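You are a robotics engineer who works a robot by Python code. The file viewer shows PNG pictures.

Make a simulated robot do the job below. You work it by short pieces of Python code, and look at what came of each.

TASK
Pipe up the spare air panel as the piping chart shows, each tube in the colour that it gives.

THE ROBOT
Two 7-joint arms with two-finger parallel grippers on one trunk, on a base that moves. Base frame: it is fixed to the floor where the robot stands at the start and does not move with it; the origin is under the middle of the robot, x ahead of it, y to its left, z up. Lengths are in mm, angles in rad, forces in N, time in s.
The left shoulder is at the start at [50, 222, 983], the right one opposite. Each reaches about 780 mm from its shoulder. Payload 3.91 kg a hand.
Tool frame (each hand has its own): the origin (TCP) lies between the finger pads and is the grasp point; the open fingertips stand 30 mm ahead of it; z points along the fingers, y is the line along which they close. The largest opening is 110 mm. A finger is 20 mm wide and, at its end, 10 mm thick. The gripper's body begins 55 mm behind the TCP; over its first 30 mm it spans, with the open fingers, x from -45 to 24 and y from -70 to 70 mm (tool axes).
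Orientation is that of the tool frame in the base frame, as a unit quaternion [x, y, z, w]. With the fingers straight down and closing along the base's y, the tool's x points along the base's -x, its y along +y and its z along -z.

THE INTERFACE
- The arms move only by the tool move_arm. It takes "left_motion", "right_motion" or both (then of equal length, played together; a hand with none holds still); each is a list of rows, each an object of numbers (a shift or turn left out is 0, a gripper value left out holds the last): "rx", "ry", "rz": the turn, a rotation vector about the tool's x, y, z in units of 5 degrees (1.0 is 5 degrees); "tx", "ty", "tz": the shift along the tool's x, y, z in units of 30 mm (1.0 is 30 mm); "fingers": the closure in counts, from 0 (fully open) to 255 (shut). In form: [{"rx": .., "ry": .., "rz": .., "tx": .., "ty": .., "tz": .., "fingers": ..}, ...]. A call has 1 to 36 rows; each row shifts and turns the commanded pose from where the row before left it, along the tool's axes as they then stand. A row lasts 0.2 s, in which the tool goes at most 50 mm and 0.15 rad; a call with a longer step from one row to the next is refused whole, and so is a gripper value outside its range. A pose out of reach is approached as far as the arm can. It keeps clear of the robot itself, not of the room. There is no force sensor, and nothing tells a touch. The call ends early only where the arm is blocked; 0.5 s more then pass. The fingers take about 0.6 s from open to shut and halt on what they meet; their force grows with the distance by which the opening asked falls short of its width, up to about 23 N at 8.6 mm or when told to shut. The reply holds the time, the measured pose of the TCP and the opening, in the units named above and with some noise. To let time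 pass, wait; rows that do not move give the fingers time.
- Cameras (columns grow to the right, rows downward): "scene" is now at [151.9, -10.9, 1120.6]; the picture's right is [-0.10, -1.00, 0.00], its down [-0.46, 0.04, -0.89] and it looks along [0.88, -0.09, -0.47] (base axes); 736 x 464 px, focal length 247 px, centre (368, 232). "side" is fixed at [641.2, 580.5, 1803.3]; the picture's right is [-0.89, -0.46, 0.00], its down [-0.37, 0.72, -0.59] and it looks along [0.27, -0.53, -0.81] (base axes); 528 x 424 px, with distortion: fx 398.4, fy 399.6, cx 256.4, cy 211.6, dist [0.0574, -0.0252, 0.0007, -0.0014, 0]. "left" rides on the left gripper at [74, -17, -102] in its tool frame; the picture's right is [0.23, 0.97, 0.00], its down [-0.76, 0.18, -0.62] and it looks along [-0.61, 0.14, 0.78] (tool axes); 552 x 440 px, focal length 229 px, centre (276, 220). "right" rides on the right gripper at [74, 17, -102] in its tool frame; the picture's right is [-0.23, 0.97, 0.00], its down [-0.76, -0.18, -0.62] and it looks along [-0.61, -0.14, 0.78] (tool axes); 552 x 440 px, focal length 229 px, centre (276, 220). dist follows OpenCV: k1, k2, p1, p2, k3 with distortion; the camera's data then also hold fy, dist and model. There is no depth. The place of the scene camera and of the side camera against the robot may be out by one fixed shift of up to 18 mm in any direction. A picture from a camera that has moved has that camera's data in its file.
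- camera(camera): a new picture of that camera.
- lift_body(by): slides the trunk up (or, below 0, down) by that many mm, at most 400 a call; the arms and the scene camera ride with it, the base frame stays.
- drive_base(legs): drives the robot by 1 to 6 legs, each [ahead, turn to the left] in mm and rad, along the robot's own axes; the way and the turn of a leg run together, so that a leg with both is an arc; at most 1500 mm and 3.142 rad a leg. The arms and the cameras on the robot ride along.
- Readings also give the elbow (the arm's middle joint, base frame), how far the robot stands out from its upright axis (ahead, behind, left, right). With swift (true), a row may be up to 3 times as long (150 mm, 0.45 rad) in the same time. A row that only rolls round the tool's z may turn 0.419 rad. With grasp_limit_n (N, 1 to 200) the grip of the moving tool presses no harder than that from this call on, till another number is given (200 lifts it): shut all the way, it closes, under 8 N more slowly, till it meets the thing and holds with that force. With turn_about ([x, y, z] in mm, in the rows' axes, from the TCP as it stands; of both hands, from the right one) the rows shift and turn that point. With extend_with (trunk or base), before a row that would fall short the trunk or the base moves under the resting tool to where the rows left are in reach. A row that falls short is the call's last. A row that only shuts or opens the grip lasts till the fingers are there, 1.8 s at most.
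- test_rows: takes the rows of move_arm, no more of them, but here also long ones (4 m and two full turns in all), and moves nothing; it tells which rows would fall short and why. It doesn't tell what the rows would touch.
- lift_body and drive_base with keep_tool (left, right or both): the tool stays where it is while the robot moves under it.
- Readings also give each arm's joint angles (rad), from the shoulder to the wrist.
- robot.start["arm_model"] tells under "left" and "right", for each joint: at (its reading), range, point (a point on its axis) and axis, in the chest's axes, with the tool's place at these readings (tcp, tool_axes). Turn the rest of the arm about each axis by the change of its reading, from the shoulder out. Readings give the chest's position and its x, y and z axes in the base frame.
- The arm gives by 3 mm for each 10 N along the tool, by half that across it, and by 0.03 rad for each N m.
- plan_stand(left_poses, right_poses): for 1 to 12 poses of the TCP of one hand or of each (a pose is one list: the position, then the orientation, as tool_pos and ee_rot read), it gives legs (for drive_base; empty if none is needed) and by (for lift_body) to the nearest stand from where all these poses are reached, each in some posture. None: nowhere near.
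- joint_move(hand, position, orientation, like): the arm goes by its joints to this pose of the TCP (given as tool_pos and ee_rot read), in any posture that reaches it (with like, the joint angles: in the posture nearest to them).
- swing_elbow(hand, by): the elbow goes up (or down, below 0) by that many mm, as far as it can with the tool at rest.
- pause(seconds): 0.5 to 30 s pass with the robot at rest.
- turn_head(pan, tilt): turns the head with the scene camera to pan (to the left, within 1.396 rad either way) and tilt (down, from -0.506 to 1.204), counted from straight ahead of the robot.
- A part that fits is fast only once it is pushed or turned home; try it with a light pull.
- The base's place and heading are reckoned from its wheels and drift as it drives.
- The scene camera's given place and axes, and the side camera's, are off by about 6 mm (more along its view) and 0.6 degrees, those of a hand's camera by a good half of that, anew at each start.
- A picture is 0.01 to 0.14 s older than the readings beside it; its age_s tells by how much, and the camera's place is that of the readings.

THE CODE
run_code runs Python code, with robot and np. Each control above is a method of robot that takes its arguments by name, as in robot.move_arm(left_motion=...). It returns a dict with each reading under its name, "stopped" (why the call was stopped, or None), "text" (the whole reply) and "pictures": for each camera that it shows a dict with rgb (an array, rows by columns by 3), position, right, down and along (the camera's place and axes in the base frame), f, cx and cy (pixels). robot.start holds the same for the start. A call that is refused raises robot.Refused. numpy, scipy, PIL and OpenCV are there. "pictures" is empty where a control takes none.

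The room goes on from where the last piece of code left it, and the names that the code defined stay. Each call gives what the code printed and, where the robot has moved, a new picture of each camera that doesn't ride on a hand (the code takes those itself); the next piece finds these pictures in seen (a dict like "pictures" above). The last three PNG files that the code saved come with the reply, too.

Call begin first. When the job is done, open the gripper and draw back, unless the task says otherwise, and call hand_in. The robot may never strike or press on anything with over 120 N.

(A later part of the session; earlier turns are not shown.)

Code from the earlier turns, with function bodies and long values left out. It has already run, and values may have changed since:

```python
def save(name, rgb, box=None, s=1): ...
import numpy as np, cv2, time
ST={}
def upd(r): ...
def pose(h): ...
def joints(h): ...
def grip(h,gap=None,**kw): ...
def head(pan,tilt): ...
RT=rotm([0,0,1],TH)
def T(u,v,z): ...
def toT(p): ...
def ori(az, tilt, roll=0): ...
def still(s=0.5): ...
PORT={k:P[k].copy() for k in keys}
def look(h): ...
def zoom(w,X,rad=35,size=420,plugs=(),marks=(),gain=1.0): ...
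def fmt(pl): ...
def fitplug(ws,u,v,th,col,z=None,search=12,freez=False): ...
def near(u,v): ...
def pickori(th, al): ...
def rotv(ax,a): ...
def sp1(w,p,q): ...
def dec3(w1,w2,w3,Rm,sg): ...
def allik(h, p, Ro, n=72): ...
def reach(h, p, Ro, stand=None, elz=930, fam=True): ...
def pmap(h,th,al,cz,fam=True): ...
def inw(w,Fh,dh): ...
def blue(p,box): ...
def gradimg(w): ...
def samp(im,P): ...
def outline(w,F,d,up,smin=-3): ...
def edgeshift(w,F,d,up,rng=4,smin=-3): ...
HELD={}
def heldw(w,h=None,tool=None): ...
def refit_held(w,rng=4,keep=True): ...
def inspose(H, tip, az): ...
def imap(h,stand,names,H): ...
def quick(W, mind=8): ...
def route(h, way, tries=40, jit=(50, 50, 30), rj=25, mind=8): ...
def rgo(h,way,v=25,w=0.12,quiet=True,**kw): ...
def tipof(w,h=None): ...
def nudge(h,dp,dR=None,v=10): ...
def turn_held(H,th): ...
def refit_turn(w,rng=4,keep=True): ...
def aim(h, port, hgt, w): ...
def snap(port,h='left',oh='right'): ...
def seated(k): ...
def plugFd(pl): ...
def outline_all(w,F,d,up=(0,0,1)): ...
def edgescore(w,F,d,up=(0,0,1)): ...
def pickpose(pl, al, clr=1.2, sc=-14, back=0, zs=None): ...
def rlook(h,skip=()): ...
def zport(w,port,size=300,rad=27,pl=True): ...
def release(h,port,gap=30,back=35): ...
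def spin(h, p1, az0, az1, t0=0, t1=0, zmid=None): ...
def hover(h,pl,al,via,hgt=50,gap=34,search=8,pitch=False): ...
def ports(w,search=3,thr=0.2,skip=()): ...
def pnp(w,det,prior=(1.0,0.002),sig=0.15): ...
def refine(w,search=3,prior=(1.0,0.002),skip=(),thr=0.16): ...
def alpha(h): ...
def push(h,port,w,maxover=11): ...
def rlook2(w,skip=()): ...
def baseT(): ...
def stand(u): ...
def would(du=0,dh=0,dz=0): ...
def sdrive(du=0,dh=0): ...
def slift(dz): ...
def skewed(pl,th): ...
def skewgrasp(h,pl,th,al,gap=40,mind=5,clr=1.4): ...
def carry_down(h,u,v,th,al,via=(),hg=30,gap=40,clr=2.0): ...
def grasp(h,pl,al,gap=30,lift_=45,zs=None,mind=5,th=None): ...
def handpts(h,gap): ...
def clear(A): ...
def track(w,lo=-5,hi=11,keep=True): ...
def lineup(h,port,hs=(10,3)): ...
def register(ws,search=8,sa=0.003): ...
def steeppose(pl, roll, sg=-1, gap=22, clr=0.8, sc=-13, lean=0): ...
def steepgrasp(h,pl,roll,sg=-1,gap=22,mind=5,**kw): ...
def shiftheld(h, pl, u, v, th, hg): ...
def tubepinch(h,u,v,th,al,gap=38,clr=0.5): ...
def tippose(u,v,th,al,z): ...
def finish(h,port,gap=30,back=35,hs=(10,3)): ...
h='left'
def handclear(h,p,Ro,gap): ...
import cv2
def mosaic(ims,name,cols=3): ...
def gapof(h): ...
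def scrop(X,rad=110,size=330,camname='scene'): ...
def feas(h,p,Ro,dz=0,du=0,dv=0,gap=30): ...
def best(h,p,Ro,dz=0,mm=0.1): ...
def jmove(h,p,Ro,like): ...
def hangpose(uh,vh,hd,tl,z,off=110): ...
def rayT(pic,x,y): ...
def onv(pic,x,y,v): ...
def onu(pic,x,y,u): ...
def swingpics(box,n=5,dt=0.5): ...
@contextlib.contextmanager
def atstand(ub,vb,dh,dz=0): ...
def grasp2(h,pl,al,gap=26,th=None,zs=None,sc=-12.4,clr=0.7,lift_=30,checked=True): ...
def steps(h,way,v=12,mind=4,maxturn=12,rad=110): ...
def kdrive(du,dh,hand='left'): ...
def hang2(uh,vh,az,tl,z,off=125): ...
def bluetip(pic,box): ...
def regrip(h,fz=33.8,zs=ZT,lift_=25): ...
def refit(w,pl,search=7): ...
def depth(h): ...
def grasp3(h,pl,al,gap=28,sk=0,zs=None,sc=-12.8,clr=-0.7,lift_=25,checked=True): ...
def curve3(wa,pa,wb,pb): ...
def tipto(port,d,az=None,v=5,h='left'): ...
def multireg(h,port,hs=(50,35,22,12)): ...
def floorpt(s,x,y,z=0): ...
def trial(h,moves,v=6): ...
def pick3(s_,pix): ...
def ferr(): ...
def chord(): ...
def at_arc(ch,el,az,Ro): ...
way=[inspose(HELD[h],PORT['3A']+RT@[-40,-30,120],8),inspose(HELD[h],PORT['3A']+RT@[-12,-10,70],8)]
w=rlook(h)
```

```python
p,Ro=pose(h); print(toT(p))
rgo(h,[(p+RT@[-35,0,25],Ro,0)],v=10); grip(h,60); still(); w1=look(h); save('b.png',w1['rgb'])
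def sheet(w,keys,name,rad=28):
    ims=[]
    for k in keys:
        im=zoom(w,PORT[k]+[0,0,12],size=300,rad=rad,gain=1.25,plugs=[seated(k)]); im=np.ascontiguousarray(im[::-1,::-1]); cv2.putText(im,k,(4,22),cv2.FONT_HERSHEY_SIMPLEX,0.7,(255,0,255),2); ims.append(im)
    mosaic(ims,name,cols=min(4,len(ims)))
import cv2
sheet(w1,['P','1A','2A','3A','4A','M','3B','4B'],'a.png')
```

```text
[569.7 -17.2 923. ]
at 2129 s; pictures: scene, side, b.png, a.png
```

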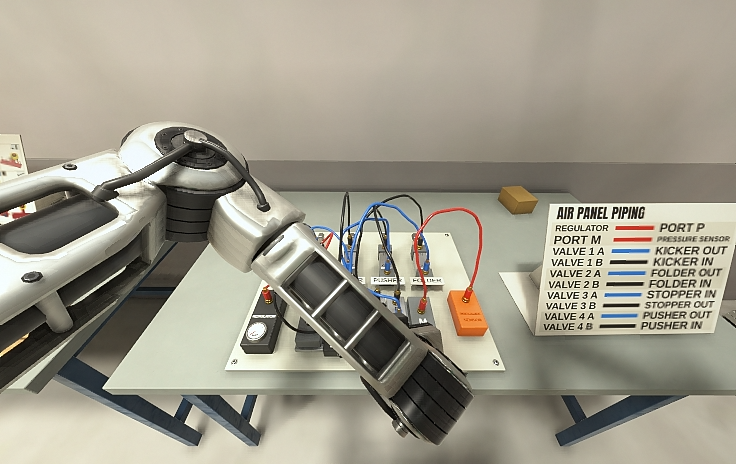

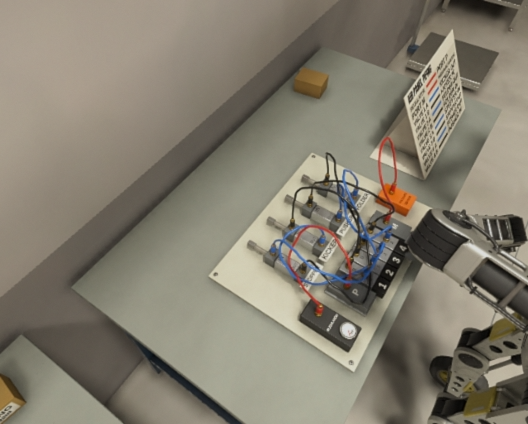

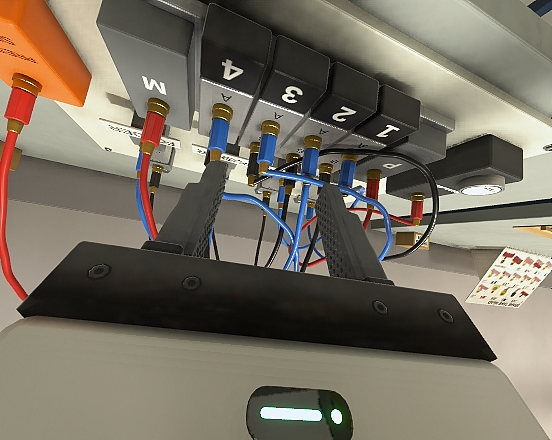

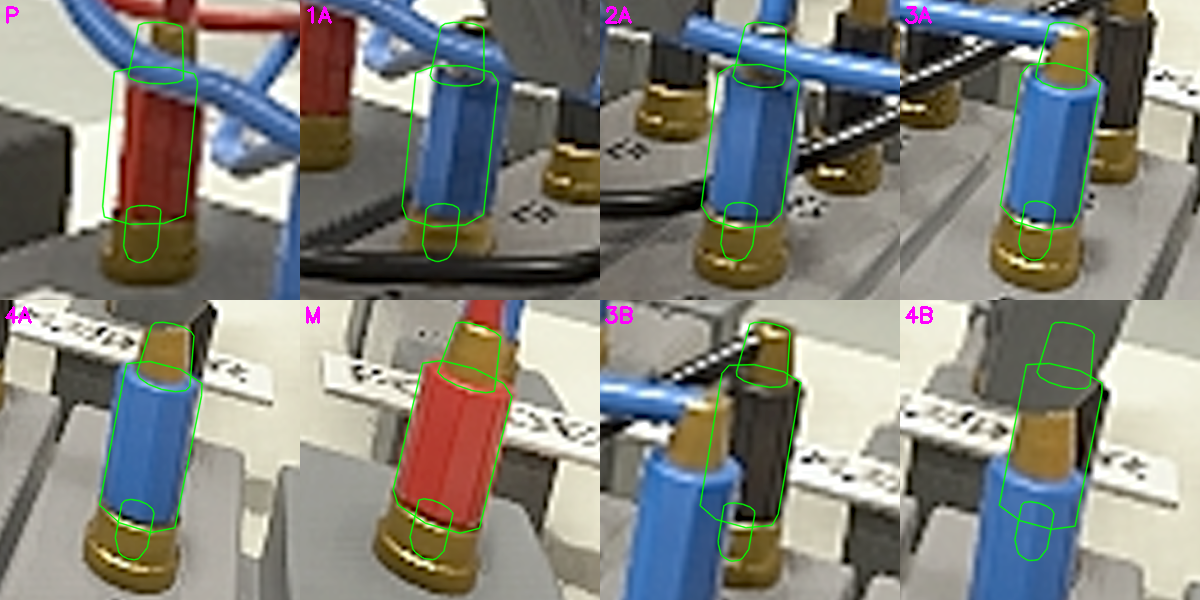

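```python
rgo(h,[(T(530,-10,1010),ori(8,35),0),(T(545,10,1070),ori(8,25),0)],v=15); grip(h,100); still(); w2=look(h); save('b.png',np.ascontiguousarray(w2['rgb'][::-1,::-1]))
sheet(w2,['1B','2B','3B','4B','REG','SENS','STOP_OUT','KICK_OUT','PUSH_OUT','FOLD_OUT','STOP_IN','FOLD_IN'],'a.png',rad=34)
```

```text
at 2132 s; pictures: scene, side, b.png, a.png
```

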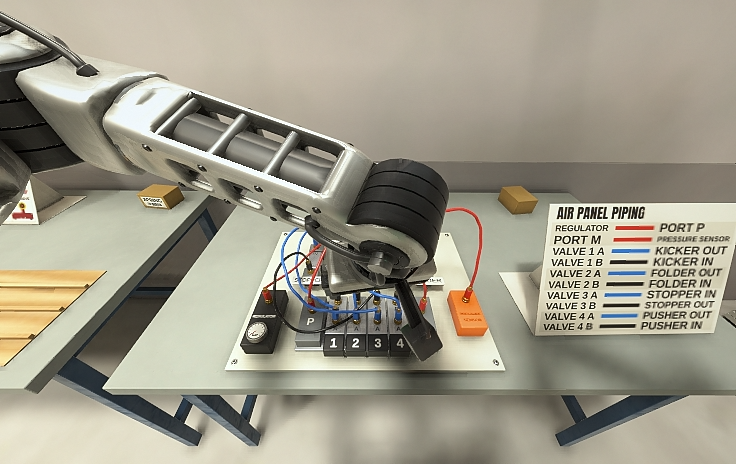

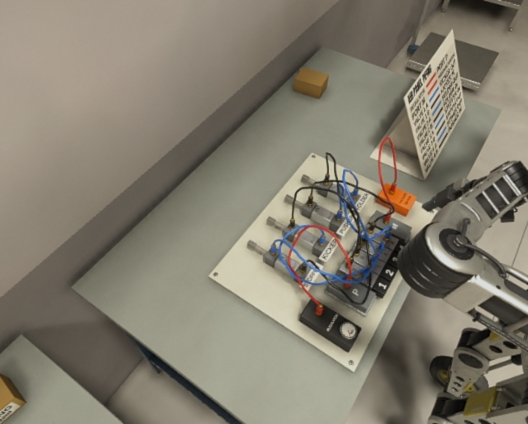

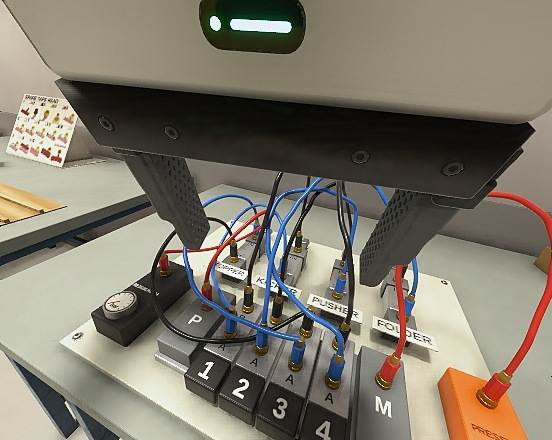

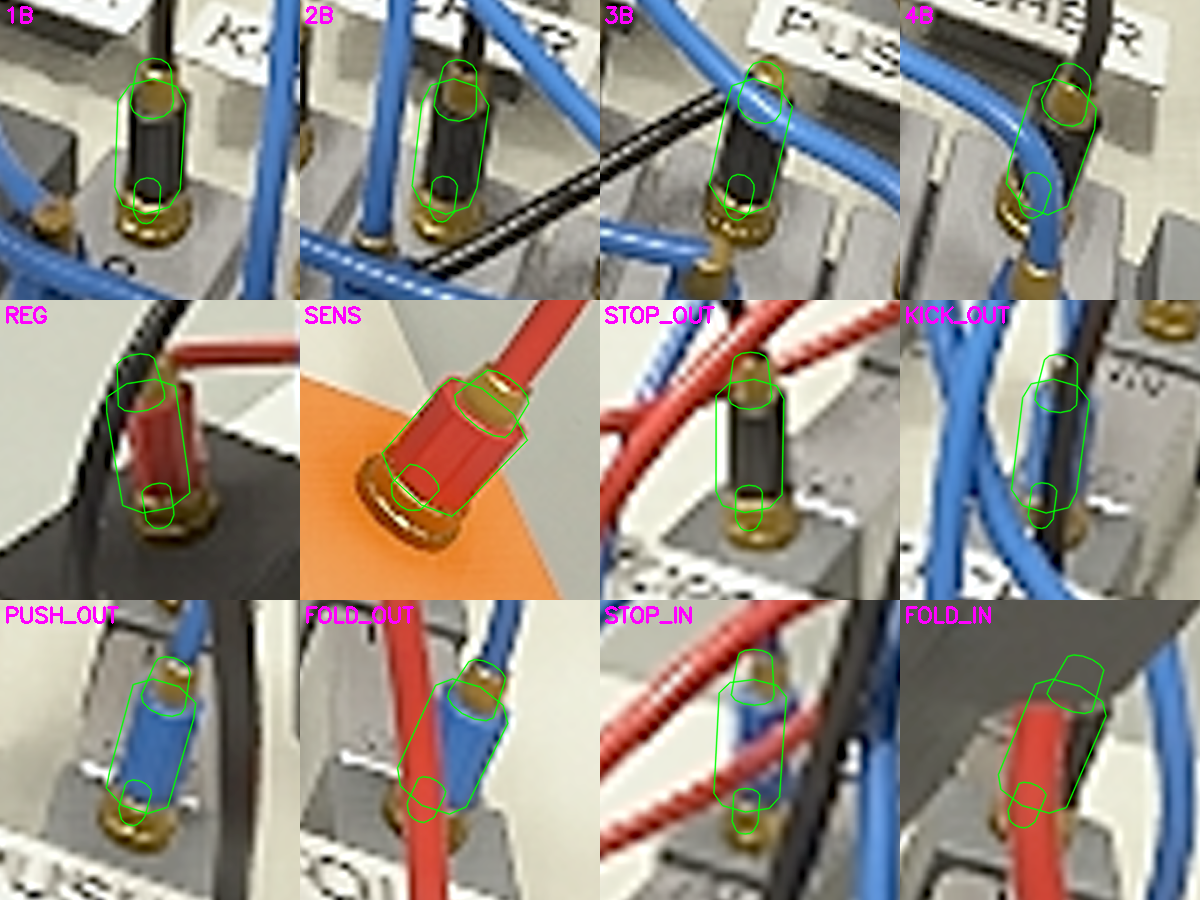

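```python
rgo(h,[(T(540,60,1180),ori(15,5),0),(T(600,250,1230),ori(70,-10),0),(T(680,330,1230),ori(140,0),0),(T(720,330,1230),ori(205,5),0)],v=25,w=0.13)
print(joints(h),would(190)); stand(358); head(0.0,0.8)
print(toT(pose(h)[0]),feas(h,T(940,270,1040),ori(228,20)))
rgo(h,[(T(935,290,1130),ori(220,12),0),(T(940,270,1040),ori(228,20),0)],v=18); still(); w3=look(h); save('b.png',np.ascontiguousarray(w3['rgb'][::-1,::-1]))
sheet(w3,['STOP_IN','KICK_IN','PUSH_IN','FOLD_IN','STOP_OUT','KICK_OUT','PUSH_OUT','REG'],'a.png',rad=34)
```

```text
[ 2.   0.7 -1.7  1.  -1.3  1.9  0.8] {}
base [375.7, -22.4, -0.165] None stands [620.0, 293.0, 455.0, 538.0]
stand [371.711, 38.819, -0.016]
[ 915.3  320.7 1227.5] m0.47 D553 plugs 232 j7 1.1
at 2146 s; pictures: scene, side, b.png, a.png
```

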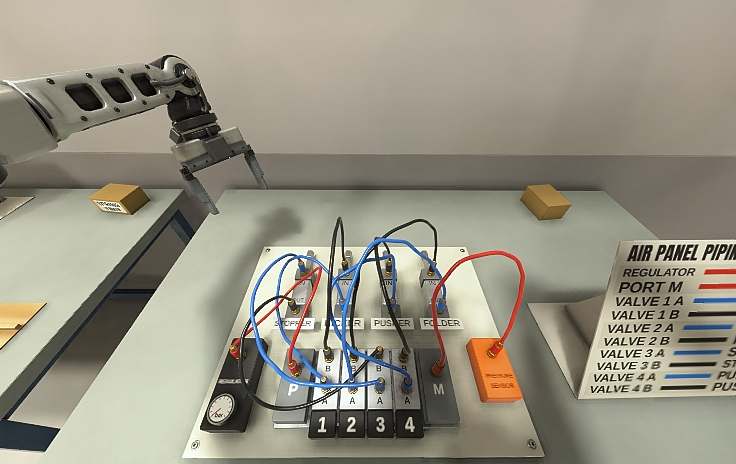

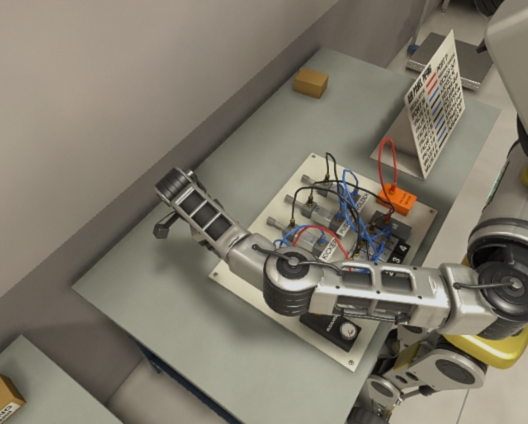

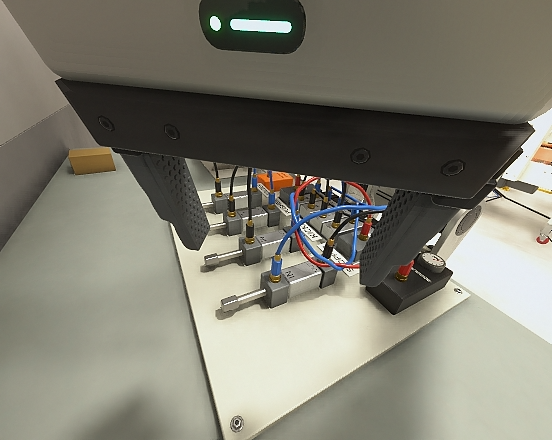

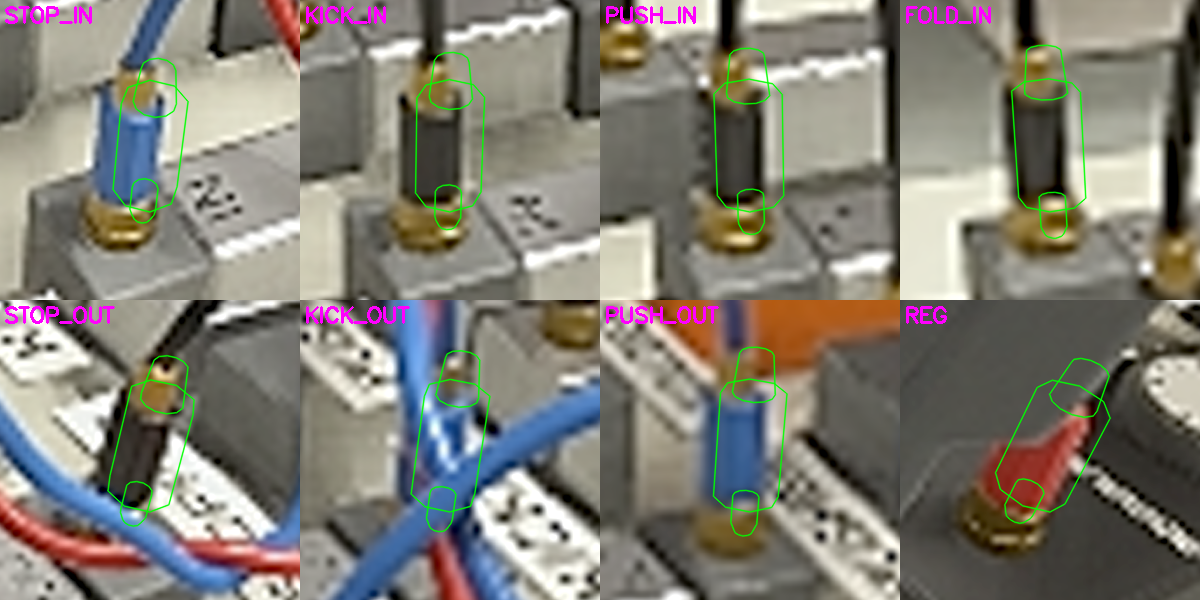

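```python
rgo(h,[(T(900,330,1140),ori(215,10),0),(T(800,400,1240),ori(200,0),0)],v=22)
s=robot.camera(camera='scene')['pictures']['scene']; save('a.png',zoom(s,T(720,20,900),size=1100,rad=300,gain=1.05))
print(would(-300)); stand(90)
upd(robot.move_arm(left_motion=[{'fingers':0}],right_motion=[{'fingers':0}])); head(-0.1,0.65); still(2.0)
print(ST['left_finger_gap'],ST['right_finger_gap'],toT(pose('left')[0]),toT(pose('right')[0]))
s=robot.camera(camera='scene')['pictures']['scene']; save('b.png',zoom(s,T(680,-570,930),size=800,rad=260,gain=1.0))
save('c.png',np.hstack([robot.start['pictures']['side']['rgb'],robot.camera(camera='side')['pictures']['side']['rgb']]))
```

```text
{}
base [88.7, 26.7, -0.165] None stands [496.0, 293.0, 547.0, 538.0]
stand [80.803, 51.172, -0.016]
109.7 109.3 [ 512.3  411.9 1243.8] [ 219.7 -397.3 1642. ]
at 2157 s; pictures: scene, side, a.png, b.png, c.png
```

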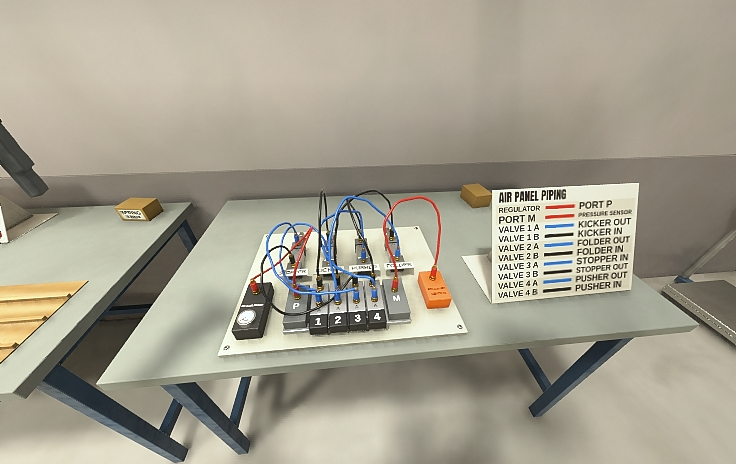

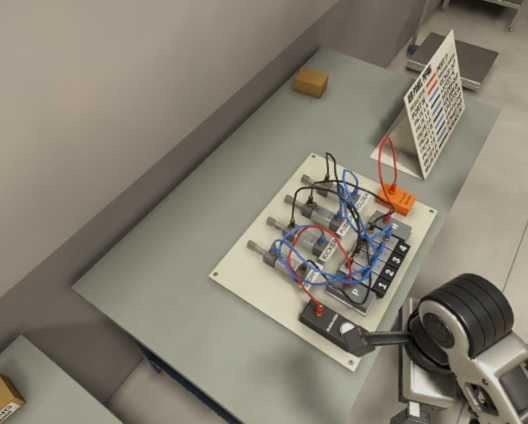

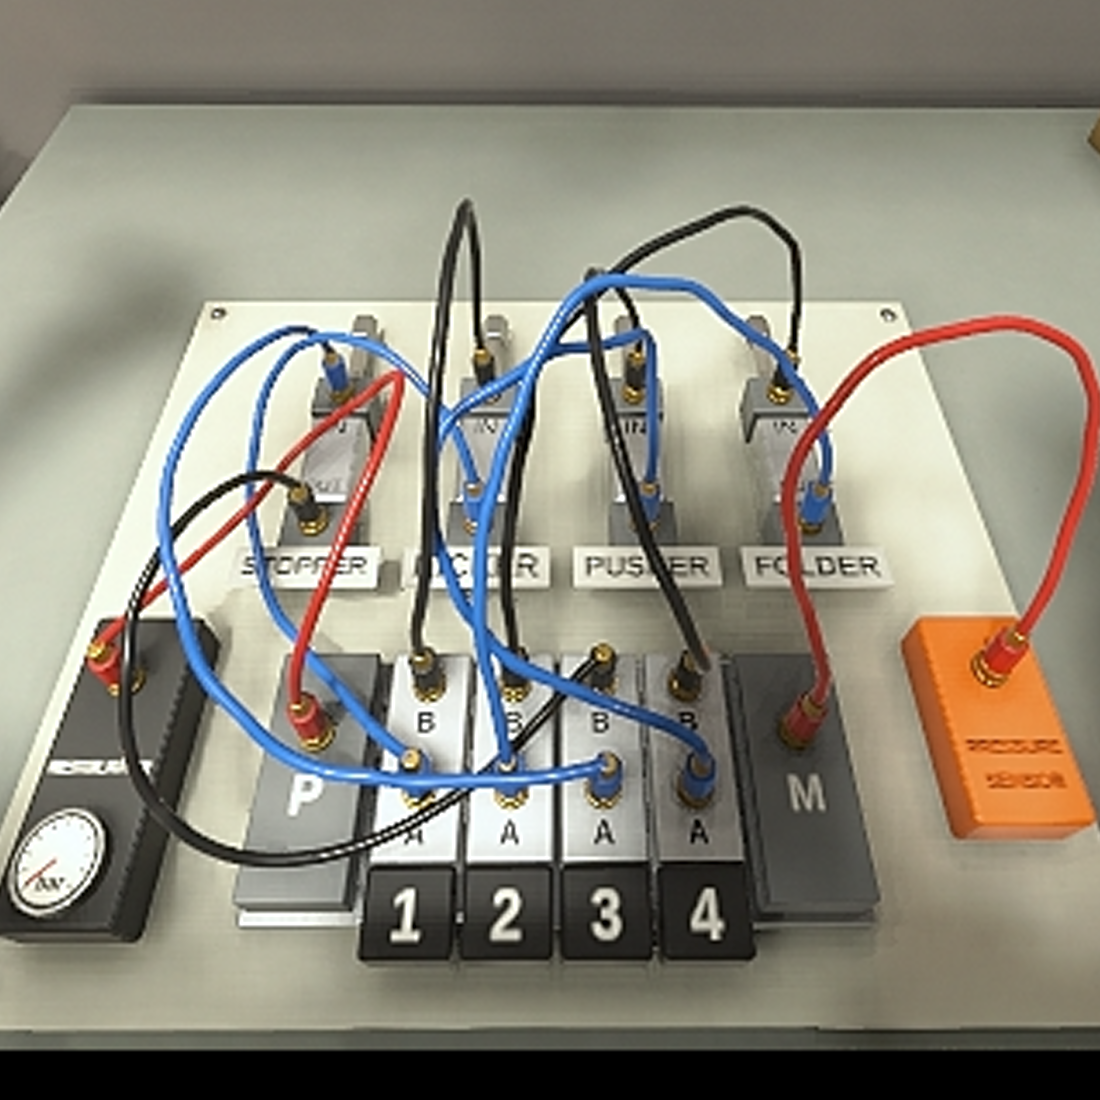

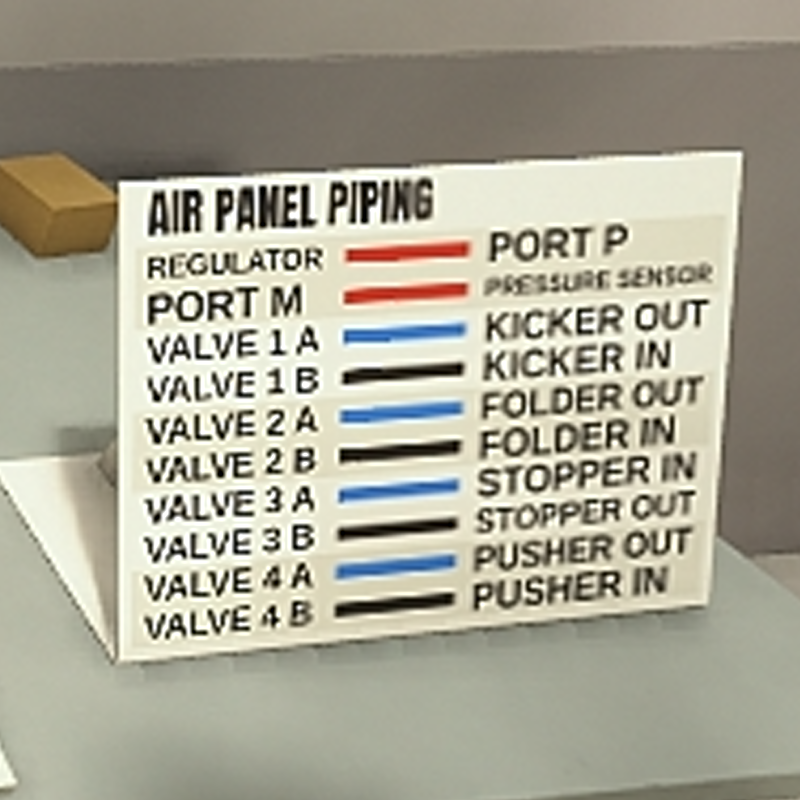

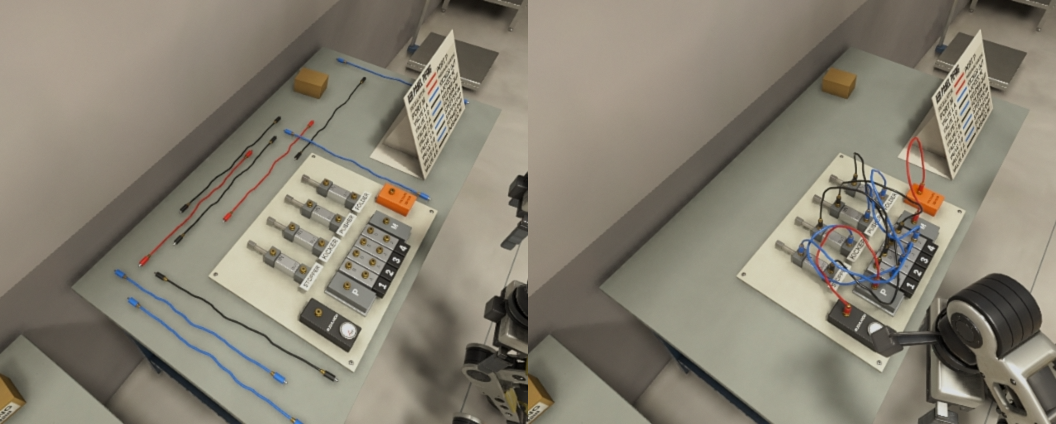

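Request:
hand_in()

```text
Handed in.
```

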